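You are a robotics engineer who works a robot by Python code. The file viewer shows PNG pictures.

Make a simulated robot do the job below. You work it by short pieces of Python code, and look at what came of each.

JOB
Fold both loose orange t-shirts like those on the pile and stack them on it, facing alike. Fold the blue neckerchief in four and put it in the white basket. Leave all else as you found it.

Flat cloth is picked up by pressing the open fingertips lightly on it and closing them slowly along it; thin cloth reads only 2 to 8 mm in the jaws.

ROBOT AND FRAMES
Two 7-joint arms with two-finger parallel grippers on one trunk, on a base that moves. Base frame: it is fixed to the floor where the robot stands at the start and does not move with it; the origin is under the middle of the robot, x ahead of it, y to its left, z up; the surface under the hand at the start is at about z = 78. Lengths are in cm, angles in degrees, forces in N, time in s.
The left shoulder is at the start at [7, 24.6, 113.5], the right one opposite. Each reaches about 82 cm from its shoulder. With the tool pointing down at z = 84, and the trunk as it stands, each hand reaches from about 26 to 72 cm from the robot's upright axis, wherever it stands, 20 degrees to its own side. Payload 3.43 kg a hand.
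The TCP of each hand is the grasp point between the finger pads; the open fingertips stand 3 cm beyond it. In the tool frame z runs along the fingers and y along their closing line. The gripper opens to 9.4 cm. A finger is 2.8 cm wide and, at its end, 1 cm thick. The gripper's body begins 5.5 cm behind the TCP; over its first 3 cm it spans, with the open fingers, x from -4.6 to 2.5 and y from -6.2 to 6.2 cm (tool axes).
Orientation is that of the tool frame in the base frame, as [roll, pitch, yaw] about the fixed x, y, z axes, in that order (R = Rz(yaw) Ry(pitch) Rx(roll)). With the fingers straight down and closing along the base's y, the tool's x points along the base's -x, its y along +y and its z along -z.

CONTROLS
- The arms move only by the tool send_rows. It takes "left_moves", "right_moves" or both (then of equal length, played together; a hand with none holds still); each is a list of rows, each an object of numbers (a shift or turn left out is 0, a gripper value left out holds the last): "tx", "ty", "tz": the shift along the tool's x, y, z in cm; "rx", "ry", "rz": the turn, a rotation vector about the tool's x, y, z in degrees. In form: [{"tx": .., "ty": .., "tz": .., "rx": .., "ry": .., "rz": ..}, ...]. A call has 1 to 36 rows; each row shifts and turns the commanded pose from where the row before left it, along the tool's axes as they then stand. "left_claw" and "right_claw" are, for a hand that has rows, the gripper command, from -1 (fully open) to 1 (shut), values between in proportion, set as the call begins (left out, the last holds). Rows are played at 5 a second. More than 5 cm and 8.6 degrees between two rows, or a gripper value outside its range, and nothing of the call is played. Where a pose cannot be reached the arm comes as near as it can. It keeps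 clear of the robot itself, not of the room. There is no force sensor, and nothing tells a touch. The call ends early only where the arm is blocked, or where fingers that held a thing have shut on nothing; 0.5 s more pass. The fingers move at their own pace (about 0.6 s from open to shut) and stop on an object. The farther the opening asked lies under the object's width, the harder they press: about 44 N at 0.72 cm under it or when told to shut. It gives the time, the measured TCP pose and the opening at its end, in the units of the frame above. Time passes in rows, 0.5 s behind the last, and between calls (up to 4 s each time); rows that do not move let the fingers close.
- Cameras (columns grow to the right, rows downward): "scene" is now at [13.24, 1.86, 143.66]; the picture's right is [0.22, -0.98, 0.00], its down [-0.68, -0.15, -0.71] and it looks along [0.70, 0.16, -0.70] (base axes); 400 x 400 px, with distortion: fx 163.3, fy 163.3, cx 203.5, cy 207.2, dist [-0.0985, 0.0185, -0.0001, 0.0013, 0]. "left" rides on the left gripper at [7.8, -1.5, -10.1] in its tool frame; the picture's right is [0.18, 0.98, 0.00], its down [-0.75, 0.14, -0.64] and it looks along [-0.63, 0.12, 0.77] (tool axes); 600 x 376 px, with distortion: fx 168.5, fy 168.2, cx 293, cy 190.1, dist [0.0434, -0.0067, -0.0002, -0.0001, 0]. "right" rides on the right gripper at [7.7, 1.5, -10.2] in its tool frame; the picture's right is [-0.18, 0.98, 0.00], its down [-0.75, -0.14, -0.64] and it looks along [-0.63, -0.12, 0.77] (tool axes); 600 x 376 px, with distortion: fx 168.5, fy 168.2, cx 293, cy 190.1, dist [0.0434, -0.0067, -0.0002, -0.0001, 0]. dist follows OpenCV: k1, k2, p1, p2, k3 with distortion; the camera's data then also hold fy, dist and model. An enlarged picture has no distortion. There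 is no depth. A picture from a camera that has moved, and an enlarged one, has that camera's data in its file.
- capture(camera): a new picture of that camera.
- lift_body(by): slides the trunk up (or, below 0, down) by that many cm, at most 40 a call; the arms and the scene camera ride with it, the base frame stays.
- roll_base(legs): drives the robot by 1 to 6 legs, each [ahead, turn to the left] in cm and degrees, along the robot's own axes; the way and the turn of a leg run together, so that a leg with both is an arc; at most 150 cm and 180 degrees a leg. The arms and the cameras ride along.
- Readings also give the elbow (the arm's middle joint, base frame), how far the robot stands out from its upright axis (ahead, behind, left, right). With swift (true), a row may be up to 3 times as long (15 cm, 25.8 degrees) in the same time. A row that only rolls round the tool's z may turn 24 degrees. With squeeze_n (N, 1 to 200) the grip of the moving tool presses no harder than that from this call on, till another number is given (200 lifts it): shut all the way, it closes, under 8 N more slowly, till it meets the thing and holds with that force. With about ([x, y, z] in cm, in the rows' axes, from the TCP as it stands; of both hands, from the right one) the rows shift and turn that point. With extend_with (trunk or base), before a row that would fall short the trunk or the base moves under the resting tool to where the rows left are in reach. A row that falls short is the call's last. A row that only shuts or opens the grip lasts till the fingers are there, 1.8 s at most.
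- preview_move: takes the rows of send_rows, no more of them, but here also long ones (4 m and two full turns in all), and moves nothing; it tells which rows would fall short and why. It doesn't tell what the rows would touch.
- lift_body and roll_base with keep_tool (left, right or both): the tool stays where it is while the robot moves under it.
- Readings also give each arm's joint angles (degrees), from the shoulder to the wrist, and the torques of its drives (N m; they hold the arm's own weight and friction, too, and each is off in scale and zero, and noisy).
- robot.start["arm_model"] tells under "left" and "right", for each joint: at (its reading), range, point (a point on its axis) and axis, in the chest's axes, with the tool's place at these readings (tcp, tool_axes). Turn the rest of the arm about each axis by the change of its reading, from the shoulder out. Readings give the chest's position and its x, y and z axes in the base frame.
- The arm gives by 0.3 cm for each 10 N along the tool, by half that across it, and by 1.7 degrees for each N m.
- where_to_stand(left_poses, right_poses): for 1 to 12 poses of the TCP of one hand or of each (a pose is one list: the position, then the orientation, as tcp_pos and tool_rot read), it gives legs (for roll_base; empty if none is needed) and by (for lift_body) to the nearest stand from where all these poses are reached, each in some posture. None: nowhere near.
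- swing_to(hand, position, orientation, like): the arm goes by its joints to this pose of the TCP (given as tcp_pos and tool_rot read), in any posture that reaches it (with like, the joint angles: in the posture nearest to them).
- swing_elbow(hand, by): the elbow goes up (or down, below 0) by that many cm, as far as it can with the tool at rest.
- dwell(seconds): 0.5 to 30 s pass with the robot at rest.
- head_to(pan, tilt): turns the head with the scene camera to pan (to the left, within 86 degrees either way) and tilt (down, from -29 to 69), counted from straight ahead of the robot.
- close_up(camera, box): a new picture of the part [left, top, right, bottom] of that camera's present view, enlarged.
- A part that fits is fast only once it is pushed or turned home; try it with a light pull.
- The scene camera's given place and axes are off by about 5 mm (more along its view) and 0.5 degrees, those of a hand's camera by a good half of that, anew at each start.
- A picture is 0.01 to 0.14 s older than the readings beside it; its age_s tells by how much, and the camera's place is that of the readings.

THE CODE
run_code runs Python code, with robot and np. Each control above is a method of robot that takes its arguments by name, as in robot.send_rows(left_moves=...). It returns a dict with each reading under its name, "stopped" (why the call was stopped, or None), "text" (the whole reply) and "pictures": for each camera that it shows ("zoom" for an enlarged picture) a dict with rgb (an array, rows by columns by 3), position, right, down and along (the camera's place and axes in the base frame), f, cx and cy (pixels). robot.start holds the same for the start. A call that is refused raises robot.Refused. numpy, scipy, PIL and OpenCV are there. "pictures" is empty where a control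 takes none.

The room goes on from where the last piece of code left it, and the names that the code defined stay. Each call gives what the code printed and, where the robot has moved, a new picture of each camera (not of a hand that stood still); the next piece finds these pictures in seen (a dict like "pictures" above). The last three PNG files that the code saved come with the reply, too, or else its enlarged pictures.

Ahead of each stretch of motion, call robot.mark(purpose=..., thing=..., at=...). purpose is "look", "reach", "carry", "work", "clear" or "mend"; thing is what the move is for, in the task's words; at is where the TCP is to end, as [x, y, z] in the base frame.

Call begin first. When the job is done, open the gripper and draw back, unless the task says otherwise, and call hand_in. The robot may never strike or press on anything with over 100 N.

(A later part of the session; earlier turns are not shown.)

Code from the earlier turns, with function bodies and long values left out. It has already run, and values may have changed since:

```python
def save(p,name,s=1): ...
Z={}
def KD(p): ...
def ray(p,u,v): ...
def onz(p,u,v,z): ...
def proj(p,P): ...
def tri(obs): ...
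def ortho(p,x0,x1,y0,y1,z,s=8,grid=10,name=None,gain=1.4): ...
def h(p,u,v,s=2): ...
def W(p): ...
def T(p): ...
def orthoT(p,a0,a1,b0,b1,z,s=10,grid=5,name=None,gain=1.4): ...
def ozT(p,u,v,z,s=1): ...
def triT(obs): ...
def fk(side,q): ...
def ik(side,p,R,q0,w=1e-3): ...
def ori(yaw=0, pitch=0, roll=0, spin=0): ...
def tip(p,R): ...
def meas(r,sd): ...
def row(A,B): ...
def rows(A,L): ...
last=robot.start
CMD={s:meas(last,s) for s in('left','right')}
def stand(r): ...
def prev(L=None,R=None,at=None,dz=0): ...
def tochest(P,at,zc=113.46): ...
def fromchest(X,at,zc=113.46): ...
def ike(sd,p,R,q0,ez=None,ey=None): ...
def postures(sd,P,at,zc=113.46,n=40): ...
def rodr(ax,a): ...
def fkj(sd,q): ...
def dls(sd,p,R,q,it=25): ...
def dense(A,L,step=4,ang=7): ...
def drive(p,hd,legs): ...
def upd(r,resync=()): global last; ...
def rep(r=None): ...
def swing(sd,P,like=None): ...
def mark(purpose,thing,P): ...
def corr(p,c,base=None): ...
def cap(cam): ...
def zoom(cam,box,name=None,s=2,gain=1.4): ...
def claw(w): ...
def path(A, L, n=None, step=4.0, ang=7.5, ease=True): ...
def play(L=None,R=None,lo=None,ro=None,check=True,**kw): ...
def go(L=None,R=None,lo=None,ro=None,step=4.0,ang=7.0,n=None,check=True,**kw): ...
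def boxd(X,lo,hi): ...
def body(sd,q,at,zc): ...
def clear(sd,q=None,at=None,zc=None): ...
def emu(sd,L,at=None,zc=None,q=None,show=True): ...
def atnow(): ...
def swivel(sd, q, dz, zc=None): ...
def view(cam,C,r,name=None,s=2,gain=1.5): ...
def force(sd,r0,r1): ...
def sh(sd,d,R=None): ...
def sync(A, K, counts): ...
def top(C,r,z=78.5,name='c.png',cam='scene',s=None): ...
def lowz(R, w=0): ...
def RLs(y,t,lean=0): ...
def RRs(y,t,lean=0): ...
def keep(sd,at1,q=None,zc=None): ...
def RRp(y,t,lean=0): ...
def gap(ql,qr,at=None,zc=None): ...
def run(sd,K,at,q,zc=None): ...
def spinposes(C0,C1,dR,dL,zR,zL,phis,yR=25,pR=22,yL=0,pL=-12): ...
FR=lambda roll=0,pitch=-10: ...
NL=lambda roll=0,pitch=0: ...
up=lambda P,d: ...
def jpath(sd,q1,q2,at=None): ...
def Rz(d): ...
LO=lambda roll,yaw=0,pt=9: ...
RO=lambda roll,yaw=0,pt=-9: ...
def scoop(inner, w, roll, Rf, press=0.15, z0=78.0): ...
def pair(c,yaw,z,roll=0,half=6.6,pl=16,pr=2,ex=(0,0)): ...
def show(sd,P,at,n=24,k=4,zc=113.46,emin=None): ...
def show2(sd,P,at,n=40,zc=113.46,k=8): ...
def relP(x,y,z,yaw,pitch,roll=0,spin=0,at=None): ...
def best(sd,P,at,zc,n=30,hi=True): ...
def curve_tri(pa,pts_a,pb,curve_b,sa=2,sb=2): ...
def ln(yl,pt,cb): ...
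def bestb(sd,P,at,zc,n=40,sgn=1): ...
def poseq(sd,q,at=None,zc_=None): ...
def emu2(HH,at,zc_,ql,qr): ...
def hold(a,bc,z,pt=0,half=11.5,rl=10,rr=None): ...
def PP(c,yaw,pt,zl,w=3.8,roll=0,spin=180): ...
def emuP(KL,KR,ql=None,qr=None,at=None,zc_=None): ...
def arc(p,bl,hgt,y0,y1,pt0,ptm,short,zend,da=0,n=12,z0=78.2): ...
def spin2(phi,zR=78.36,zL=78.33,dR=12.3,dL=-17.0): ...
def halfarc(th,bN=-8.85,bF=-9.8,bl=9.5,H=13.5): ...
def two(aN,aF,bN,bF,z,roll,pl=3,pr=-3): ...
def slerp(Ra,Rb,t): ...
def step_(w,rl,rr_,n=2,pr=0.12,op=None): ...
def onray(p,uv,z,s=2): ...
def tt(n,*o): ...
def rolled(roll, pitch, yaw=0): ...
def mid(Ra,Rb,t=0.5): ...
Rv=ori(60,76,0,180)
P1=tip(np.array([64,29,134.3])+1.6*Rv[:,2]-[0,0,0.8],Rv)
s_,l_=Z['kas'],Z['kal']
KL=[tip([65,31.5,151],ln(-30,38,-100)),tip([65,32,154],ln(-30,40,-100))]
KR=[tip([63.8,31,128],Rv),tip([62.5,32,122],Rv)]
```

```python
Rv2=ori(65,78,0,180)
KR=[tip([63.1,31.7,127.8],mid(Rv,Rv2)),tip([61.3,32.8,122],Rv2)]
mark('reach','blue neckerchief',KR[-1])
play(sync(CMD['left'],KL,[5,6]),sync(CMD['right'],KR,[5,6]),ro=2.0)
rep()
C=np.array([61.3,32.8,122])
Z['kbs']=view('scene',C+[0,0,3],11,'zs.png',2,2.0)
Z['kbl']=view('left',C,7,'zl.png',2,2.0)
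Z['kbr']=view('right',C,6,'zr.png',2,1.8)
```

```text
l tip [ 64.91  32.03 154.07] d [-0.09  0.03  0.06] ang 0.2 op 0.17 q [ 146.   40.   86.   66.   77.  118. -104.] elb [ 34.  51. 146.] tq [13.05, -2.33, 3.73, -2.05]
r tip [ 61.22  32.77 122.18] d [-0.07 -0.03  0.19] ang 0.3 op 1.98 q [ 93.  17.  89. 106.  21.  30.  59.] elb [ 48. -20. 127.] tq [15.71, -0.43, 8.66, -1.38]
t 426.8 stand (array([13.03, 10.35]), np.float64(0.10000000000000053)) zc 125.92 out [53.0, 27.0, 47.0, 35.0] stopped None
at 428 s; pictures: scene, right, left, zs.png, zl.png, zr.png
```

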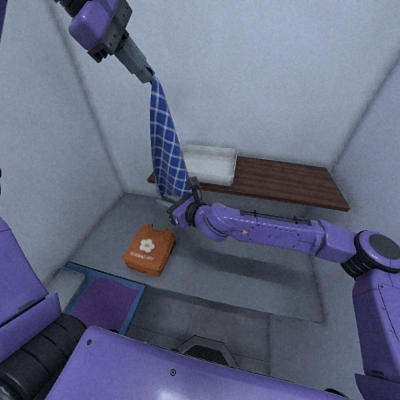

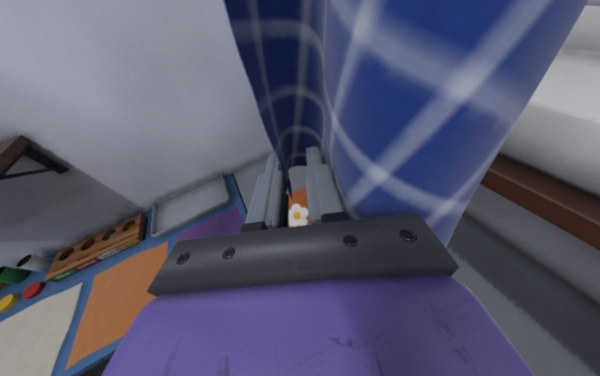

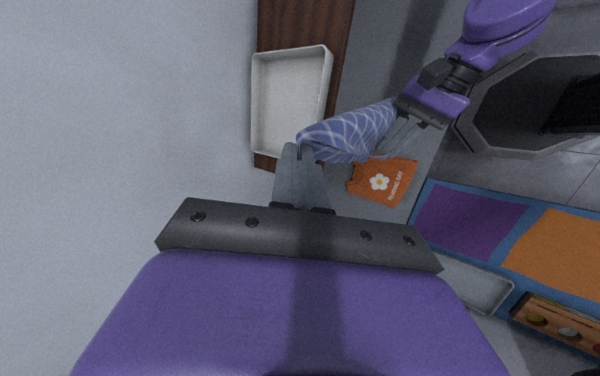

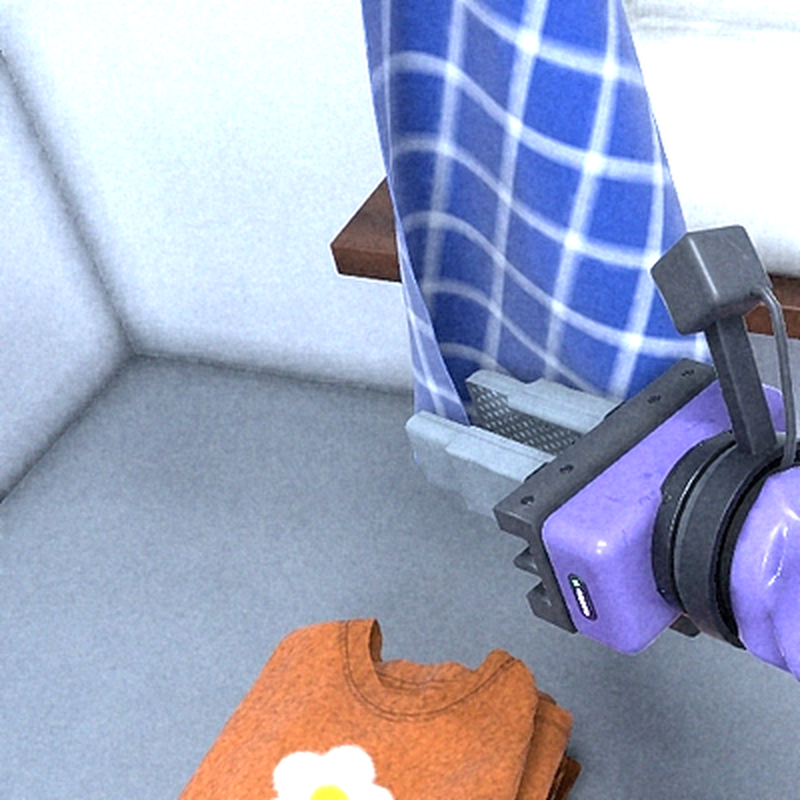

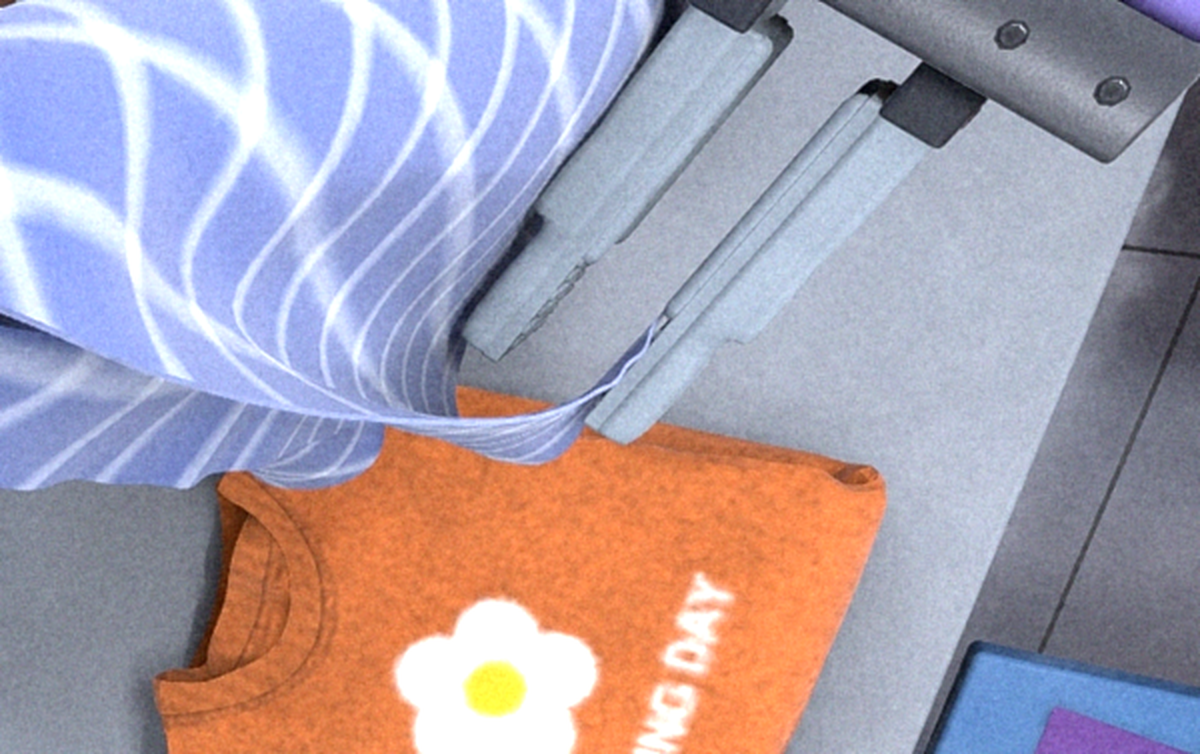

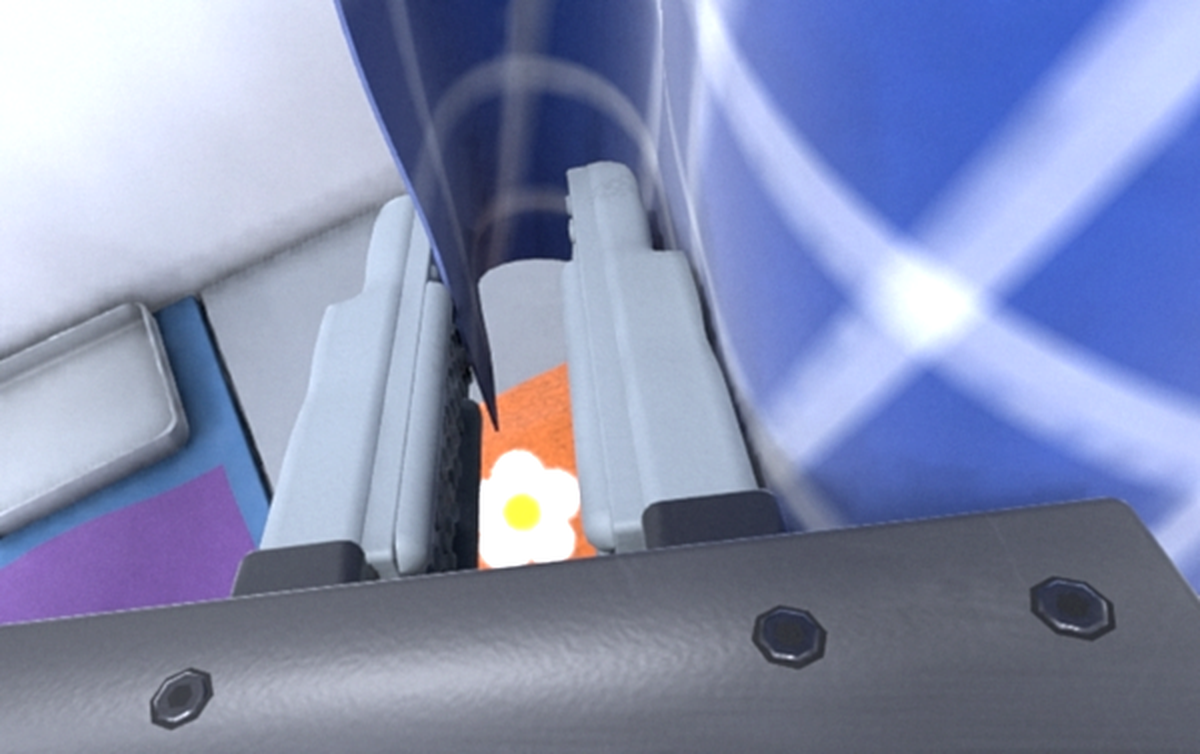

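```python
A=tt('A',(Z['kbr'],497,430),(Z['kbl'],660,322))
P=meas(last,'right'); print('in tool, from tip',np.round(P[1].T@(A-(P[0]+3*P[1][:,2])),2))
```

```text
A [ 59.5  31.6 119.4] [0.3 0.3]
in tool, from tip [-3.06 -1.04 -1.19]
at 428 s; pictures: none, as the robot has not moved
```

```python
P2=tip(np.array([61.3,32.8,122])-0.7*Rv2[:,0]-0.4*Rv2[:,1],Rv2)
go(None,[P2],n=2)
go(None,[P2],ro=0,n=1,squeeze_n=30)
rep()
Z['kbs']=view('scene',C+[0,0,3],8,'zs.png',2,2.0)
Z['kbl']=view('left',C,6,'zl.png',2,2.0)
Z['kbr']=view('right',C,5,'zr.png',2,1.8)
```

```text
l tip [ 64.91  32.03 154.03] d [-0.08  0.03  0.03] ang 0.2 op 0.17 q [ 146.   40.   86.   66.   77.  118. -104.] elb [ 34.  51. 146.] tq [13.56, -2.61, 4.47, -2.21]
r tip [ 60.77  32.81 121.5 ] d [-0.1  -0.03  0.19] ang 0.4 op 0.17 q [ 91.  17.  89. 107.  19.  31.  59.] elb [ 48. -20. 127.] tq [15.15, 0.39, 8.81, -1.0]
t 430.9 stand (array([13.03, 10.35]), np.float64(0.10000000000000053)) zc 125.92 out [53.0, 27.0, 47.0, 35.0] stopped None
at 431 s; pictures: scene, right, zs.png, zl.png, zr.png
```

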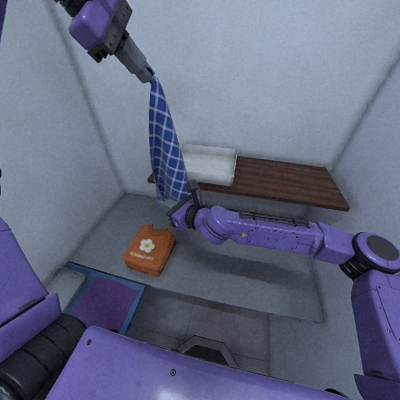

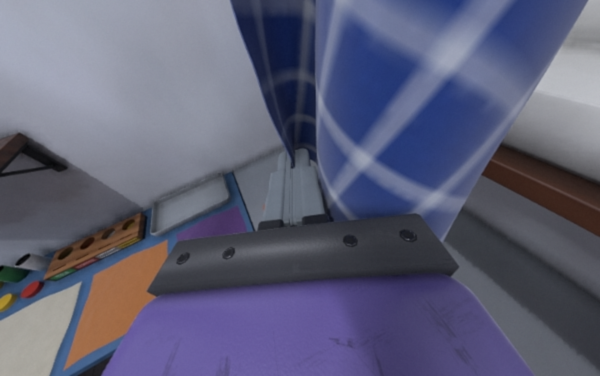

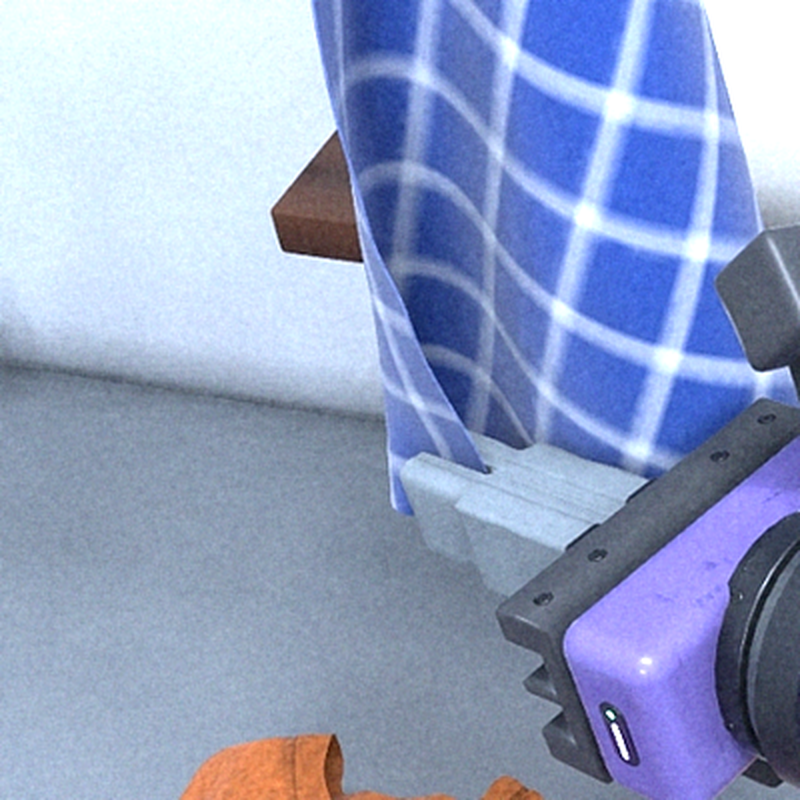

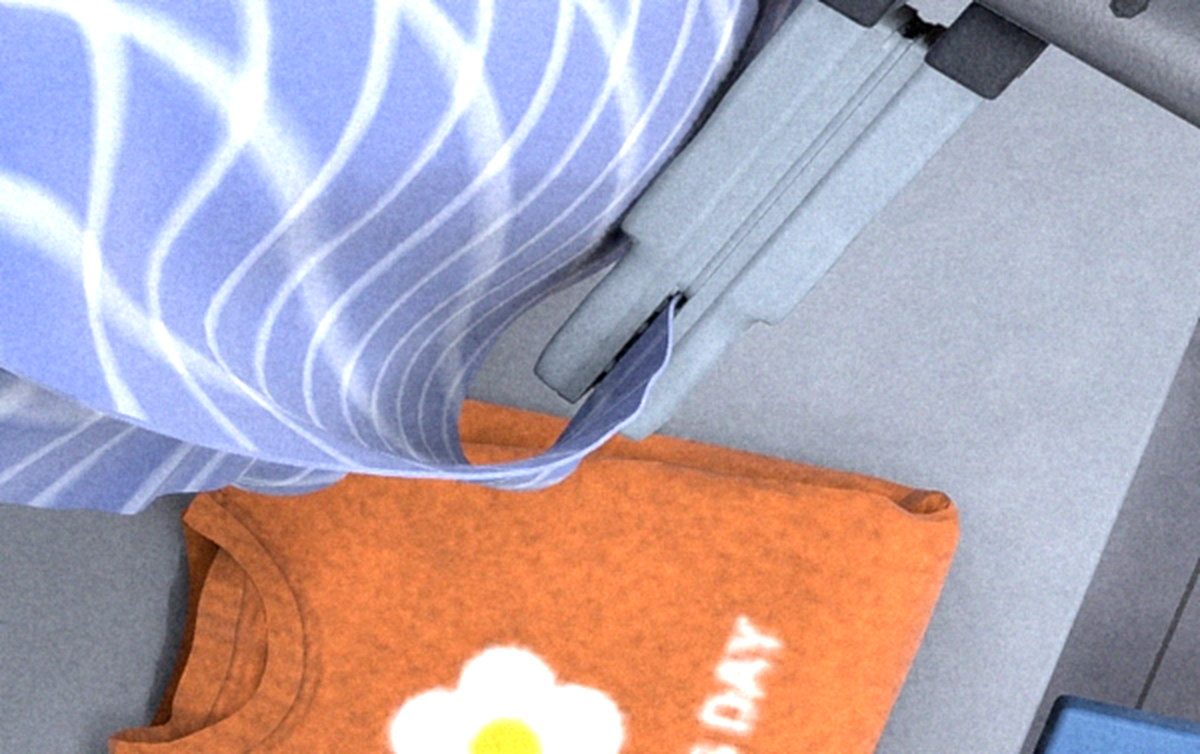

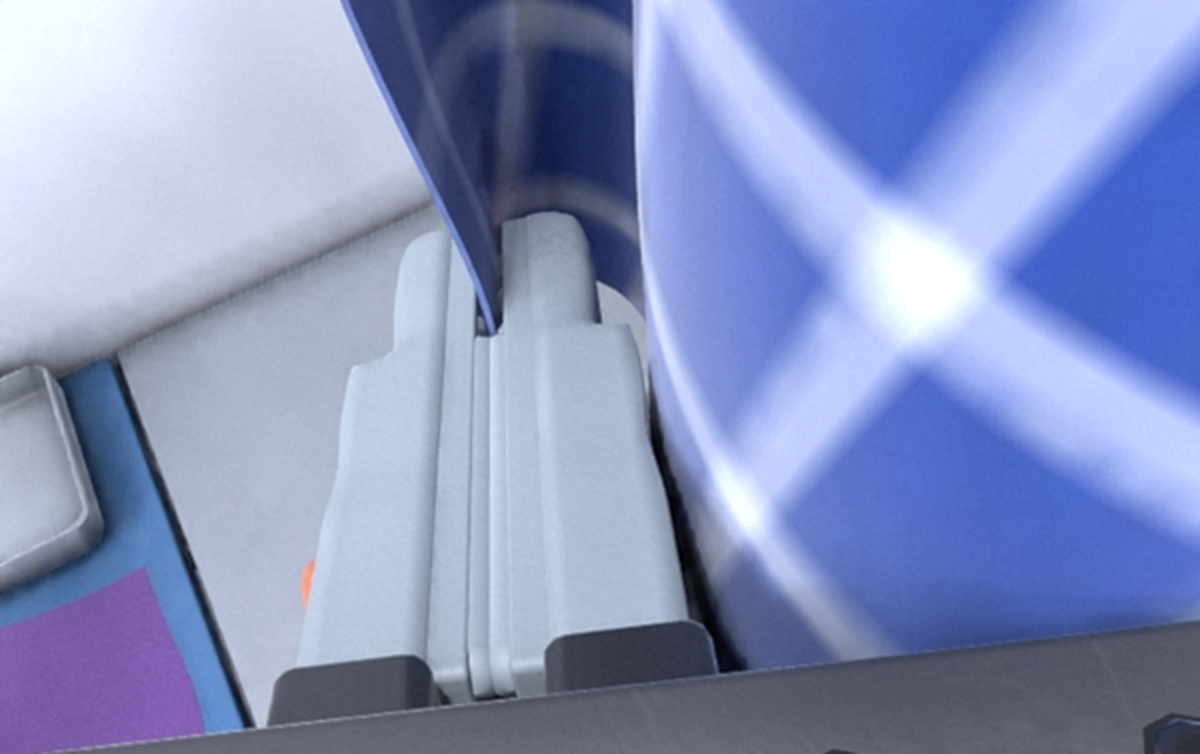

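```python
def hk(a,bc,z,pt=0,half=16.3,rl=0,rr=0,yaw=0):
    d=np.array([-np.sin(np.radians(yaw)),np.cos(np.radians(yaw)),0])*half; c=np.array([a,bc,z])
    return tip(c+d,ori(yaw,pt,rl,-90)),tip(c-d,ori(yaw,pt,-rr,90))   # rl, rr>0: fingers point outward
for bc,rr in ((17,0),(17,12)):
    H=[hk(54,bc,117,15,rr=rr,rl=5),hk(53,bc,112,15,rr=rr,rl=5),hk(63,bc,102,25,rr=rr,rl=5),hk(75,bc,94,38,rr=rr,rl=5),hk(66,bc,93,15,rr=rr,rl=5),hk(58,bc,86,-10,rr=rr,rl=5),hk(52,bc,80,-25,rr=rr,rl=5)]
    Re=H[0][1][1]
    KL=[tip([63,33,146],ln(-25,32,-98)),tip([59,33,132],ln(-10,22,-92))]+[x[0] for x in H]
    KR=[tip([59,22,120],mid(Rv2,Re,.4)),tip([56,8,118],mid(Rv2,Re,.8))]+[x[1] for x in H]
    emuP(KL,KR); print()
```

```text
[ 63.  33. 146.] [144.  48.  84.  83.  75. 119. -97.] | [ 59.  22. 120.] [130.  25.  67. 114.  90.  32.   9.] gap 20.0 shelf 39.7 18.2 wall 6.0 [0.0, 0.0]
[ 59.  33. 132.] [139.  59.  80. 110.  71. 117. -79.] | [ 56.   8. 118.] [142.  33.  61. 120.  99.  65. -27.] gap 12.7 shelf 29.6 21.0 wall 2.3 [0.0, 0.0]
[ 54.  33. 117.] [131.  66.  72. 132.  63. 112. -62.] | [ 54.   1. 117.] [150.  34.  55. 125.  96.  78. -39.] gap 9.9 shelf 22.4 22.3 wall 1.6 [0.0, 0.0]
[ 53.  33. 112.] [125.  68.  69. 137.  58. 107. -56.] | [ 53.   1. 112.] [147.  33.  52. 130.  91.  71. -30.] gap 9.9 shelf 21.4 21.4 wall 2.0 [0.0, 0.0]
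[ 63.  33. 102.] [109.  60.  63. 125.  41.  84. -43.] | [ 63.   1. 102.] [131.  22.  42. 119.  69.  54. -11.] gap 9.9 shelf 12.4 12.4 wall 6.6 [0.0, 0.0]
[75. 33. 94.] [ 92.  47.  63. 102.  26.  63. -28.] | [75.  1. 94.] [112.  13.  37.  96.  45.  46.   4.] gap 9.9 shelf 8.0 8.0 wall 10.9 [0.0, 0.0]
[66. 33. 93.] [ 98.  49.  61. 107.  50.  75. -47.] | [66.  1. 93.] [115.  17.  40. 101.  80.  50. -25.] gap 9.9 shelf 11.0 11.1 wall 9.1 [0.0, 0.0]
[58. 33. 86.] [ 90.  44.  59.  97.  68.  83. -62.] | [58.  1. 86.] [102.  17.  43.  91.  99.  62. -50.] gap 9.9 shelf 12.3 12.3 wall 9.3 [0.0, 0.0]
[52. 33. 80.] [ 81.  38.  57.  88.  76.  86. -70.] | [52.  1. 80.] [ 90.  14.  44.  82. 106.  69. -61.] gap 9.9 shelf 17.1 16.6 wall 10.6 [0.0, 0.0]

[ 63.  33. 146.] [144.  48.  84.  83.  75. 119. -97.] | [ 59.  22. 120.] [130.  23.  69. 112.  91.  39.   6.] gap 18.9 shelf 39.7 18.6 wall 7.2 [0.0, 0.0]
[ 59.  33. 132.] [139.  59.  80. 110.  71. 117. -79.] | [ 56.   8. 118.] [144.  25.  61. 116.  99.  74. -28.] gap 11.5 shelf 29.6 21.3 wall 6.1 [0.0, 0.0]
[ 54.  33. 117.] [131.  66.  72. 132.  63. 112. -62.] | [ 54.   1. 117.] [151.  23.  55. 120.  96.  86. -39.] gap 7.3 shelf 22.4 22.3 wall 6.9 [0.0, 0.0]
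[ 53.  33. 112.] [125.  68.  69. 137.  58. 107. -56.] | [ 53.   1. 112.] [147.  21.  53. 125.  92.  80. -29.] gap 7.3 shelf 21.4 21.3 wall 7.5 [0.0, 0.0]
[ 63.  33. 102.] [109.  60.  63. 125.  41.  84. -43.] | [ 63.   1. 102.] [132.  11.  42. 114.  73.  64. -12.] gap 7.3 shelf 12.4 12.4 wall 12.4 [0.0, 0.0]
[75. 33. 94.] [ 92.  47.  63. 102.  26.  63. -28.] | [75.  1. 94.] [114.   1.  33.  90.  56.  55.   1.] gap 7.3 shelf 8.0 8.1 wall 15.7 [0.0, 0.0]
[66. 33. 93.] [ 98.  49.  61. 107.  50.  75. -47.] | [66.  1. 93.] [115.   7.  39.  95.  80.  61. -25.] gap 7.3 shelf 11.0 11.1 wall 14.1 [0.0, 0.0]
[58. 33. 86.] [ 90.  44.  59.  97.  68.  83. -62.] | [58.  1. 86.] [102.   7.  41.  86.  96.  71. -48.] gap 7.3 shelf 12.3 12.5 wall 14.1 [0.0, 0.0]
[52. 33. 80.] [ 81.  38.  57.  88.  76.  86. -70.] | [52.  1. 80.] [ 90.   5.  41.  77. 101.  77. -60.] gap 7.3 shelf 17.1 16.8 wall 15.3 [0.0, 0.0]
at 431 s; pictures: none, as the robot has not moved
```

```python
H0=hk(53.5,16.5,116,12,half=16.1,rl=8,rr=12); Re=H0[1][1]
KL=[tip([63,33,145],ln(-25,32,-98)),tip([58.5,33,131],ln(0,22,-92)),H0[0]]
KR=[tip([59,22,120],mid(Rv2,Re,.4)),tip([56,8,118],mid(Rv2,Re,.8)),H0[1]]
PL_,PR_=sync(CMD['left'],KL,[7,7,7]),sync(CMD['right'],KR,[7,7,7])
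print([round(float(np.linalg.norm((a_[0]+3*a_[1][:,2])-(b_[0]+3*b_[1][:,2]))),1) for a_,b_ in zip(PL_,PR_)])
emuP(KL,KR)
mark('work','blue neckerchief',H0[1])
play(PL_,PR_)
rep()
Z['kcs']=view('scene',[54,16.5,100],26,'zs.png',2,1.7)
```

```text
[32.1, 31.3, 30.4, 29.6, 28.9, 28.2, 27.6, 27.1, 26.9, 26.8, 27.0, 27.4, 27.8, 28.3, 28.7, 29.3, 29.8, 30.4, 31.0, 31.6, 32.2]
[ 63.  33. 145.] [143.  50.  84.  86.  76. 118. -95.] | [ 59.  22. 120.] [129.  23.  69. 111.  94.  40.   3.] gap 18.1 shelf 38.9 18.4 wall 7.1 [0.0, 0.0]
[ 58.  33. 131.] [140.  58.  78. 113.  68. 118. -78.] | [ 56.   8. 118.] [143.  25.  62. 114. 100.  76. -31.] gap 9.7 shelf 29.2 20.8 wall 6.1 [0.0, 0.0]
[ 54.  33. 116.] [130.  61.  71. 131.  63. 114. -61.] | [ 54.   0. 116.] [150.  23.  55. 120.  96.  87. -40.] gap 6.2 shelf 21.8 21.7 wall 6.6 [0.0, 0.0]
l tip [ 53.35  32.55 116.01] d [-0.16 -0.04  0.01] ang 0.2 op 0.17 q [131.  62.  70. 131.  63. 114. -61.] elb [ 33.  59. 135.] tq [12.29, -2.21, 5.7, -3.28]
r tip [ 53.38   0.35 116.18] d [-0.12 -0.06  0.18] ang 0.2 op 0.17 q [149.  23.  56. 120.  96.  88. -41.] elb [ 36. -24. 149.] tq [11.27, 1.92, 4.16, -6.02]
t 435.7 stand (array([13.03, 10.35]), np.float64(0.10000000000000053)) zc 125.88 out [43.0, 27.0, 56.0, 41.0] stopped None
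at 436 s; pictures: scene, right, left, zs.png
```

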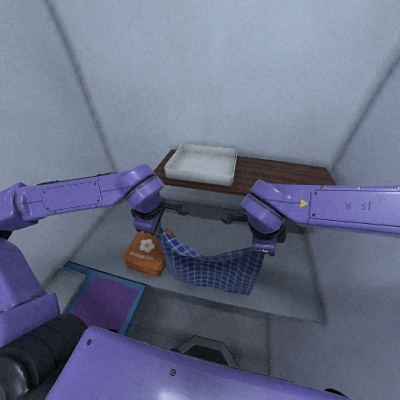

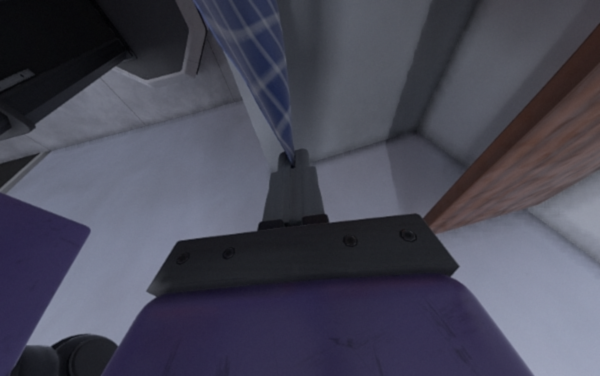

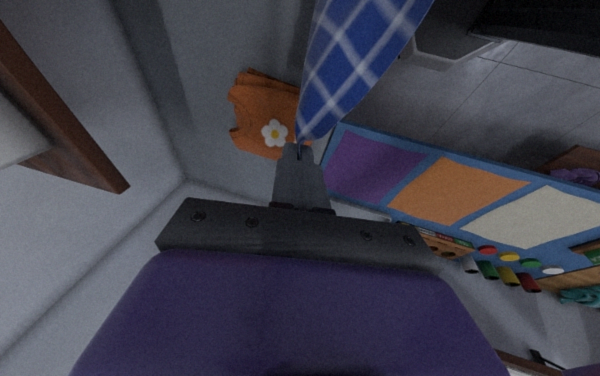

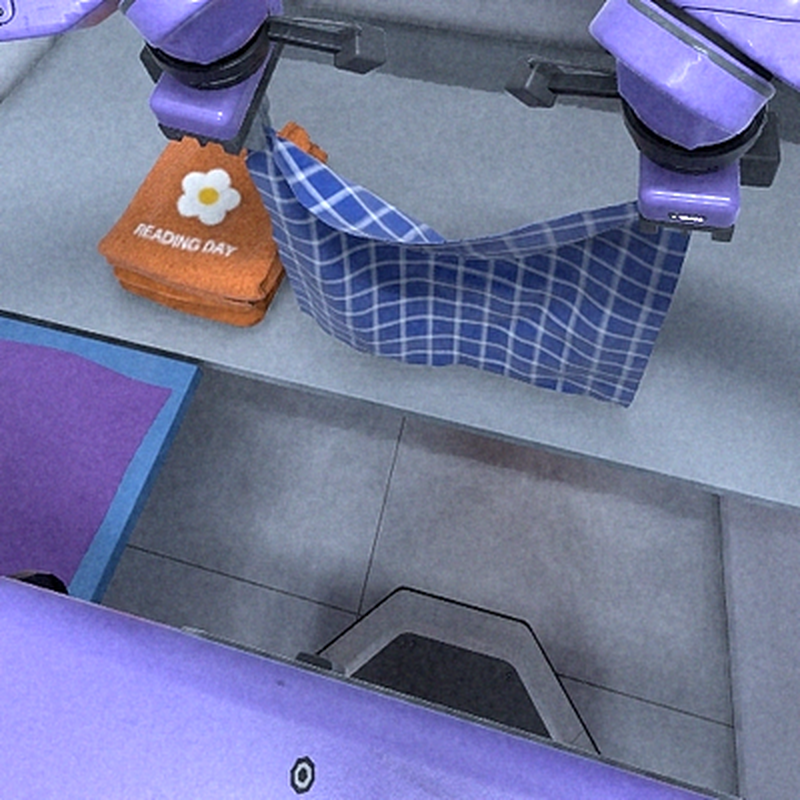

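```python
Z['kcs']=zoom('scene',[152,205,282,315],'zs.png',3,1.8)
Z['kcl']=cap('left'); Z['kcr']=cap('right')
save(np.clip(Z['kcl']['rgb']*2.0,0,255).astype(np.uint8),'zl.png',2)
save(np.clip(Z['kcr']['rgb']*2.0,0,255).astype(np.uint8),'zr.png',2)
```

```text
at 437 s; pictures: zs.png, zl.png, zr.png
```

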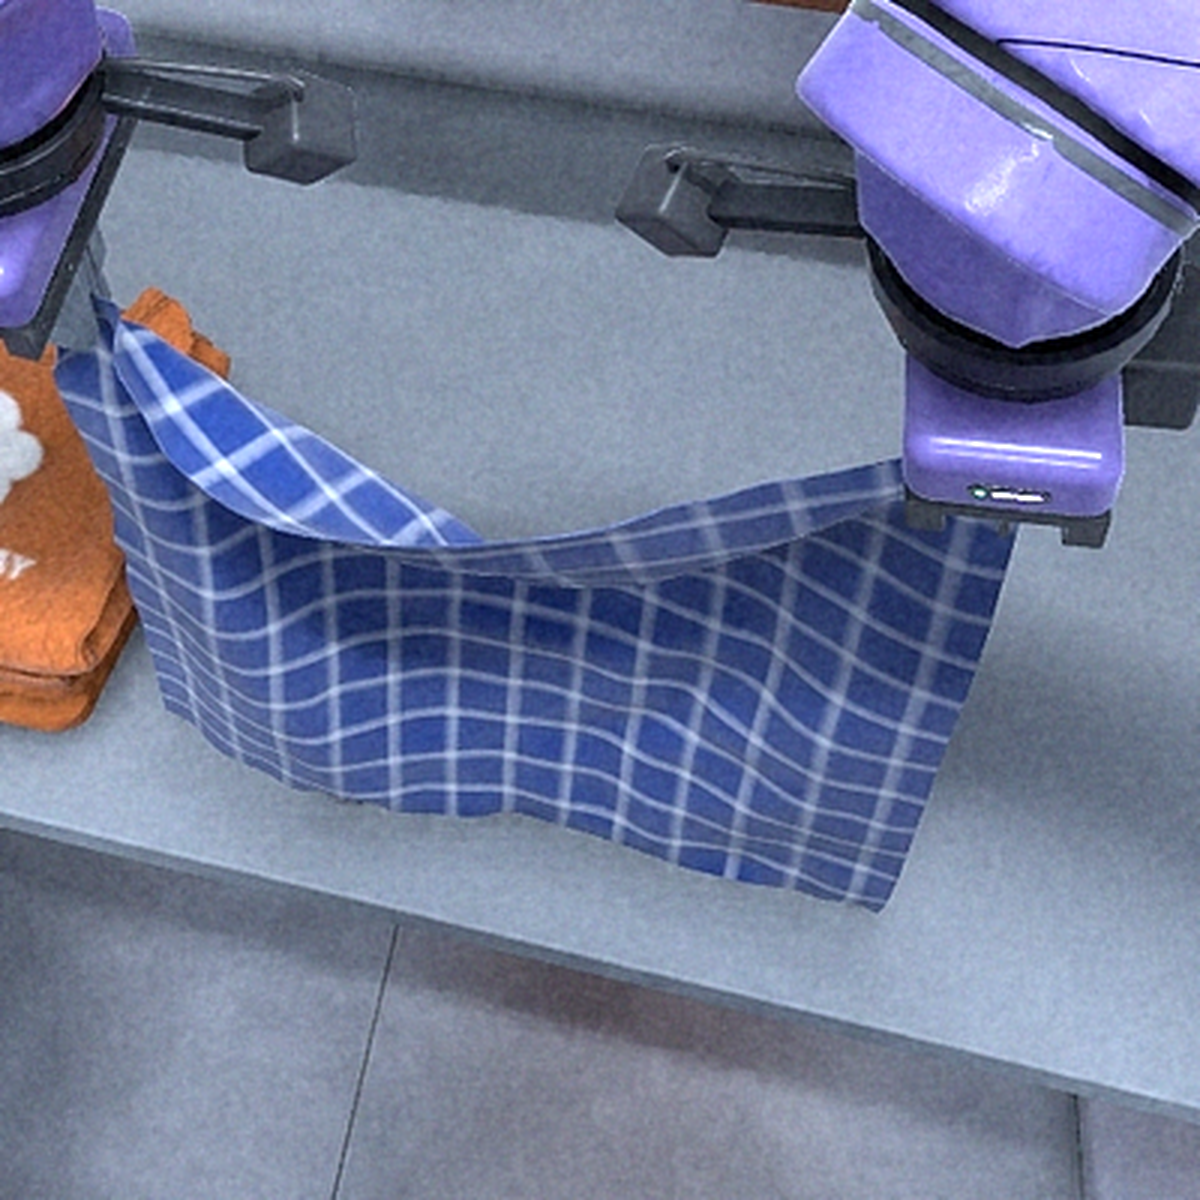

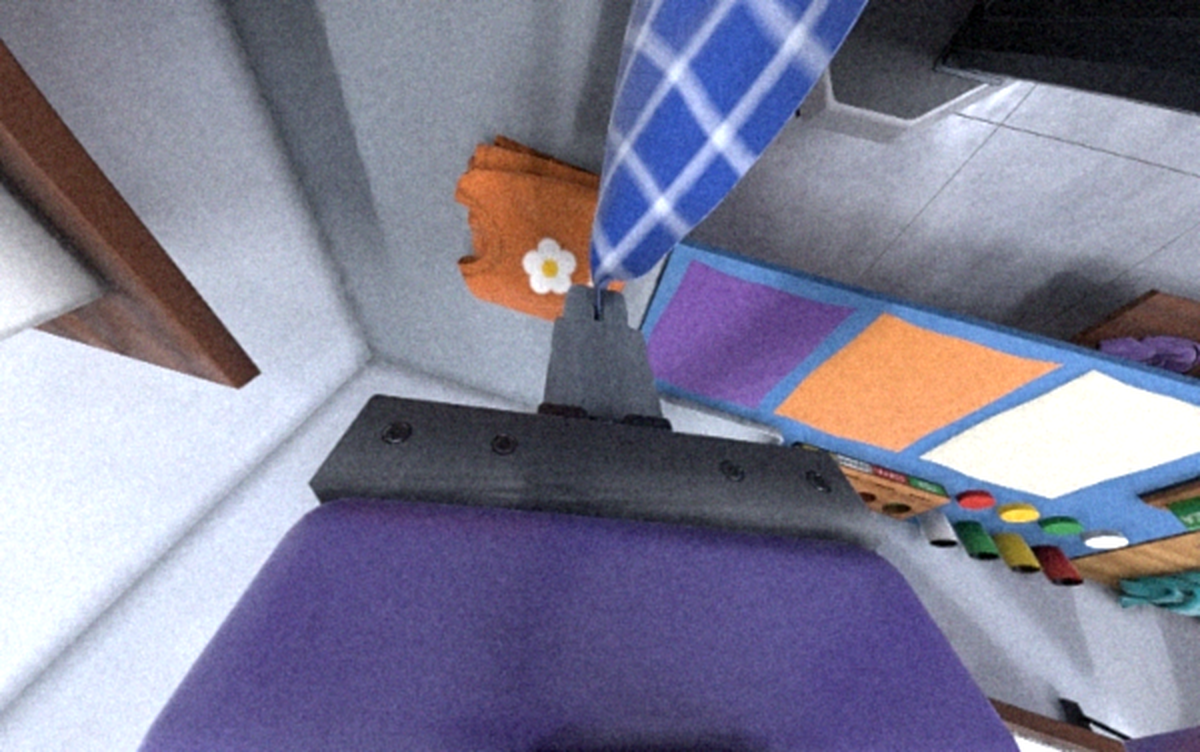

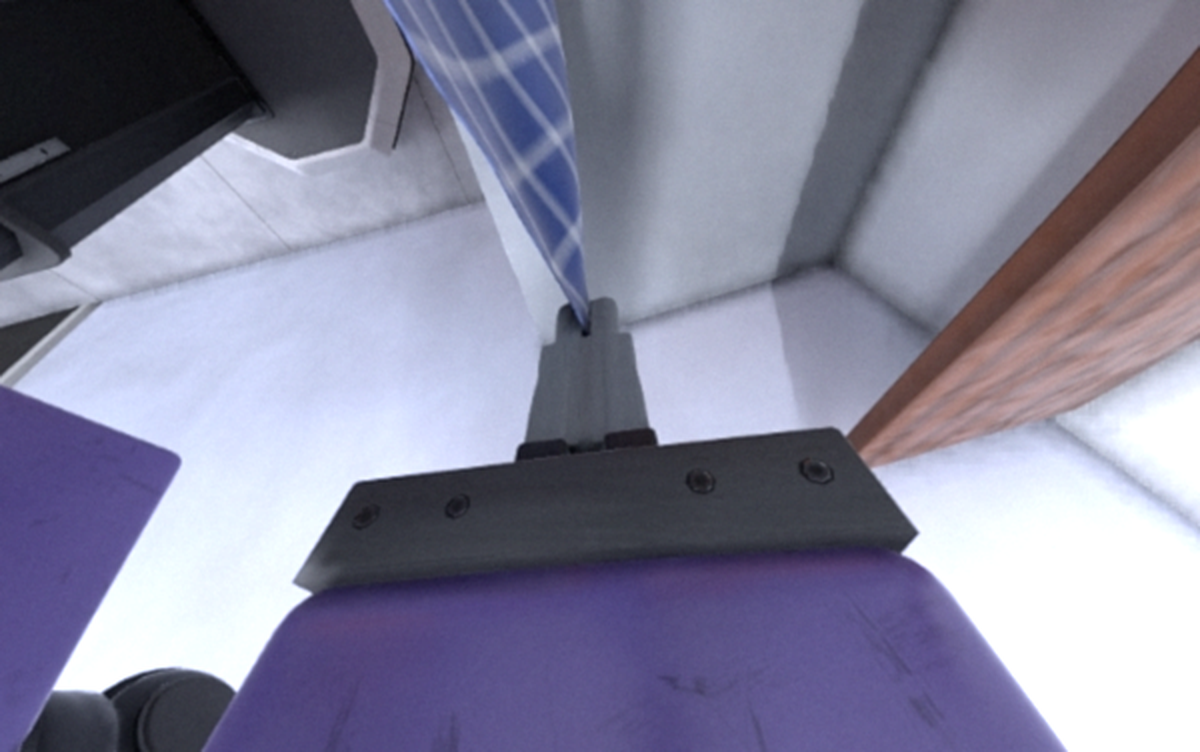

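```python
s_=Z['kcs']
pts=[(165,708),(190,720),(238,760),(288,782),(338,797),(397,810),(455,815),(508,812),(565,825),(617,843),(675,862),(730,878),(793,888),(853,902),(878,912)]
for z in (80,81.5):
    X=np.array([ozT(s_,u,v,z,3) for u,v in pts]); print(z,np.round(X[[0,3,6,9,12,14]],1).tolist(),'len',np.linalg.norm(np.diff(X,axis=0),axis=1).sum().round(1))
for z in (113,111,109): print(z,np.round(ozT(s_,560,588,z,3),1))
```

```text
80 [[53.7, 34.7, 80.0], [51.4, 27.0, 80.0], [51.7, 18.1, 80.0], [52.1, 9.8, 80.0], [51.9, 0.9, 80.0], [51.7, -3.3, 80.0]] len 38.5
81.5 [[53.2, 34.2, 81.5], [50.9, 26.7, 81.5], [51.2, 18.0, 81.5], [51.6, 9.8, 81.5], [51.4, 1.1, 81.5], [51.2, -3.0, 81.5]] len 37.8
113 [ 48.3  13.5 113. ]
111 [ 49.3  13.6 111. ]
109 [ 50.3  13.7 109. ]
at 437 s; pictures: none, as the robot has not moved
```

```python
kw=dict(rl=8,rr=14)
H=[hk(54,15,114.6,12,half=17.3,**kw),hk(57.5,14.8,111,17,half=17.4,**kw),hk(64,14.8,105,25,half=17.4,**kw),hk(71,14.8,99.5,33,half=17.4,**kw),hk(77,14.8,95,40,half=17.4,**kw)]
KL=[x[0] for x in H]; KR=[x[1] for x in H]
emuP(KL,KR)
mark('work','blue neckerchief',KR[-1])
cn=[5,3,4,4,5]
play(sync(CMD['left'],KL,cn),sync(CMD['right'],KR,cn))
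rep()
Z['kds']=view('scene',[64,15,82],24,'zs.png',3,1.7)
```

```text
[ 54.  32. 115.] [128.  61.  70. 131.  62. 112. -59.] | [ 54.  -2. 115.] [149.  25.  51. 122.  93.  87. -41.] gap 8.2 shelf 20.7 20.6 wall 5.4 [0.0, 0.0]
[ 58.  32. 111.] [122.  59.  68. 129.  55. 103. -53.] | [ 58.  -3. 111.] [145.  23.  48. 121.  86.  79. -33.] gap 8.4 shelf 17.2 17.1 wall 6.4 [0.0, 0.0]
[ 64.  32. 105.] [112.  55.  64. 123.  44.  90. -44.] | [ 64.  -3. 105.] [135.  17.  42. 115.  73.  69. -20.] gap 8.4 shelf 11.4 11.3 wall 9.2 [0.0, 0.0]
[ 71.  32. 100.] [102.  49.  63. 111.  33.  77. -35.] | [ 71.  -3. 100.] [124.  11.  37. 103.  61.  62.  -9.] gap 8.4 shelf 6.8 6.7 wall 12.1 [0.0, 0.0]
[77. 32. 95.] [ 93.  42.  63.  98.  25.  67. -27.] | [77. -3. 95.] [113.   6.  34.  89.  51.  57.  -2.] gap 8.4 shelf 6.5 6.5 wall 14.5 [0.0, 0.0]
l tip [76.87 32.12 95.03] d [-0.12 -0.08  0.04] ang 0.3 op 0.17 q [ 93.  43.  64.  98.  25.  67. -28.] elb [ 43.  52. 126.] tq [19.66, 0.65, 7.35, 0.7]
r tip [76.85 -2.58 95.03] d [-0.14  0.    0.04] ang 0.5 op 0.17 q [113.   6.  34.  89.  52.  57.  -2.] elb [ 48. -16. 135.] tq [17.74, 1.26, 3.62, -4.59]
t 441.5 stand (array([13.03, 10.35]), np.float64(0.10000000000000053)) zc 125.88 out [65.0, 27.0, 50.0, 32.0] stopped None
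at 442 s; pictures: scene, right, left, zs.png
```

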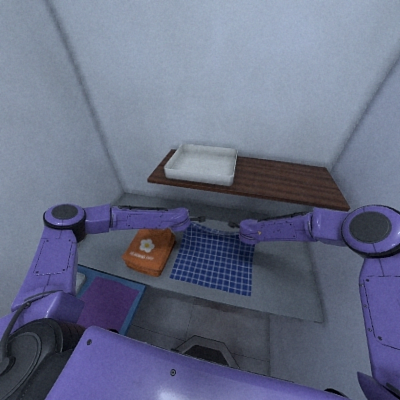

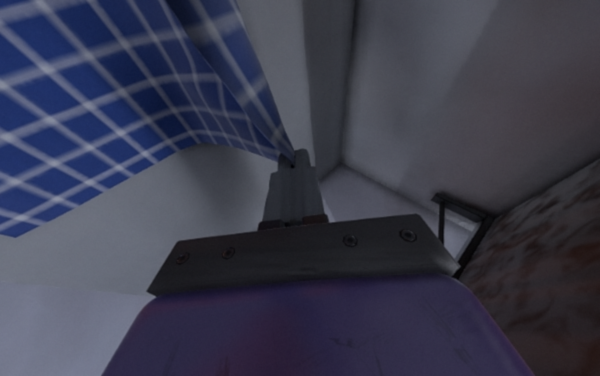

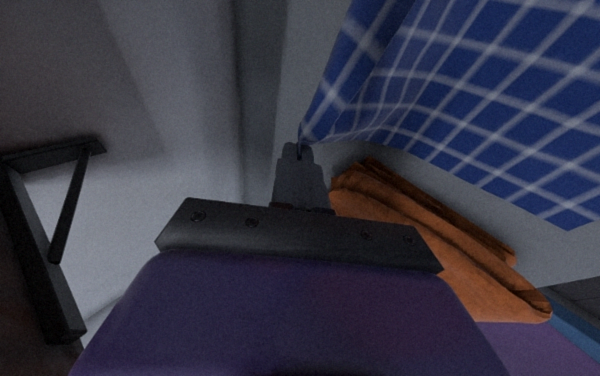

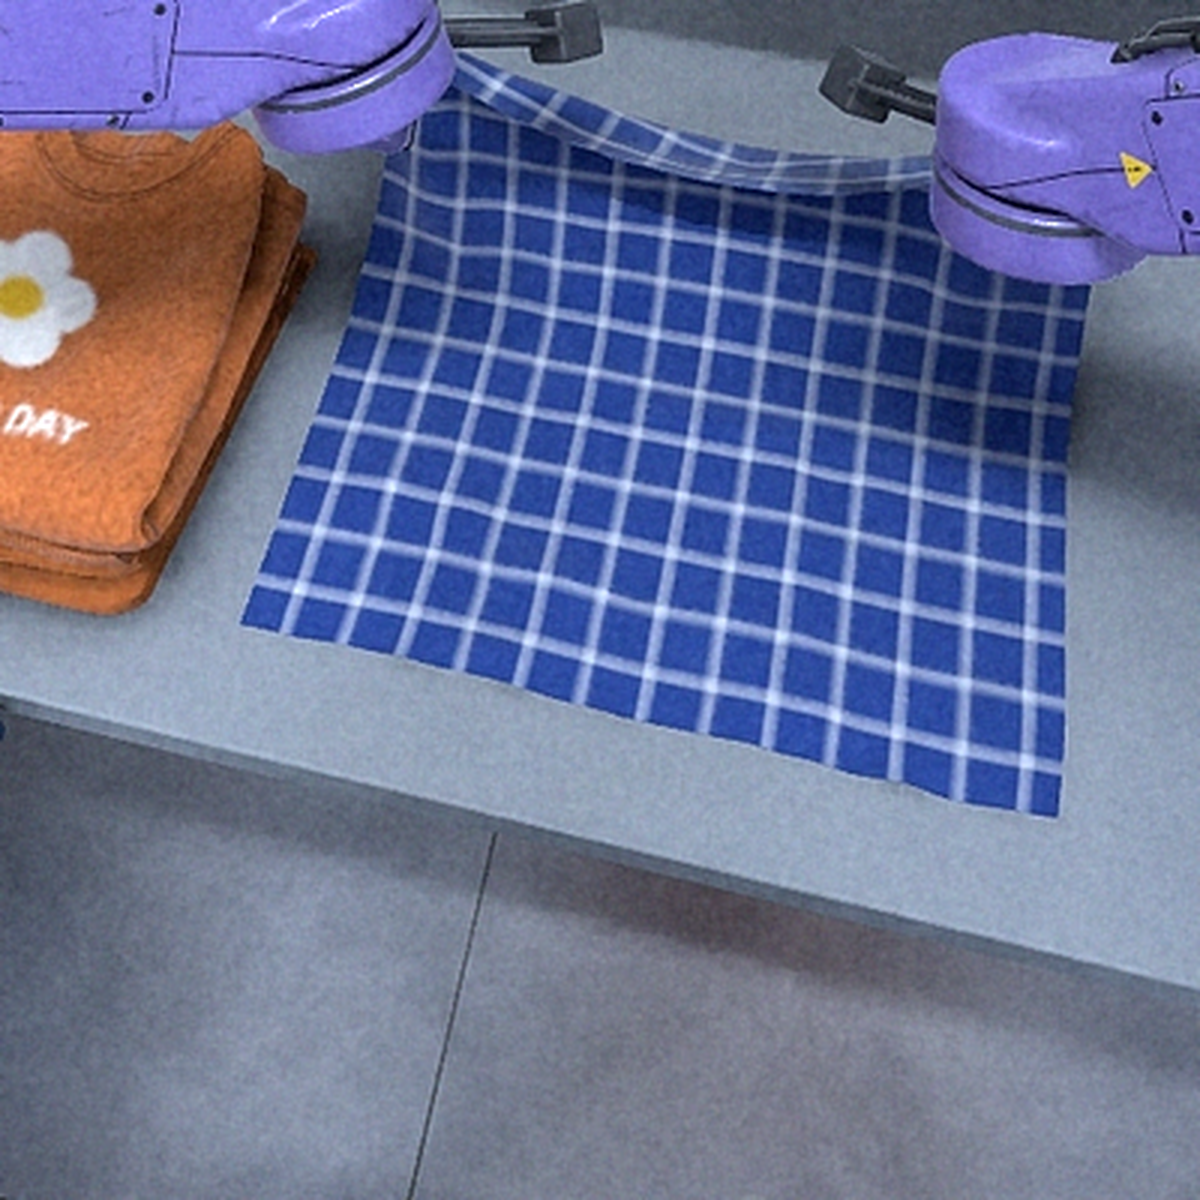

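```python
s_=Z['kds']
Dc=ozT(s_,241,624,78.2,3); Cc=ozT(s_,1058,817,78.2,3)
print(np.round(Dc,1),np.round(Cc,1),np.linalg.norm(Dc-Cc))
for uv in ((640,718),(332,368),(1066,520),(288,632),(1022,812)): print(uv,np.round(ozT(s_,*uv,78.2,3),1))
pl,pr=cap('left'),cap('right')
print('D by left',np.round(ozT(pl,567,231,78.2,1),1),'C by right',np.round(ozT(pr,15,238,78.2,1),1))
Z['kdl']=zoom('left',[260,0,460,170],'zl.png',2,2.6)
Z['kdr']=zoom('right',[130,0,330,180],'zr.png',2,2.6)
for z in (95,93.5,92): print(z,np.round(ozT(s_,690,172,z,3),1))
```

```text
[52.8 34.3 78.2] [52.6 -4.6 78.2] 38.86843447847667
(640, 718) [52.7 14.5 78.2]
(332, 368) [66.9 34.4 78.2]
(1066, 520) [66.7 -5.  78.2]
(288, 632) [52.9 31.9 78.2]
(1022, 812) [52.4 -3.  78.2]
D by left [52.9 34.2 78.2] C by right [52.7 -4.5 78.2]
95 [71.7 16.1 95. ]
93.5 [72.8 16.2 93.5]
92 [73.9 16.4 92. ]
at 442 s; pictures: zl.png, zr.png
```

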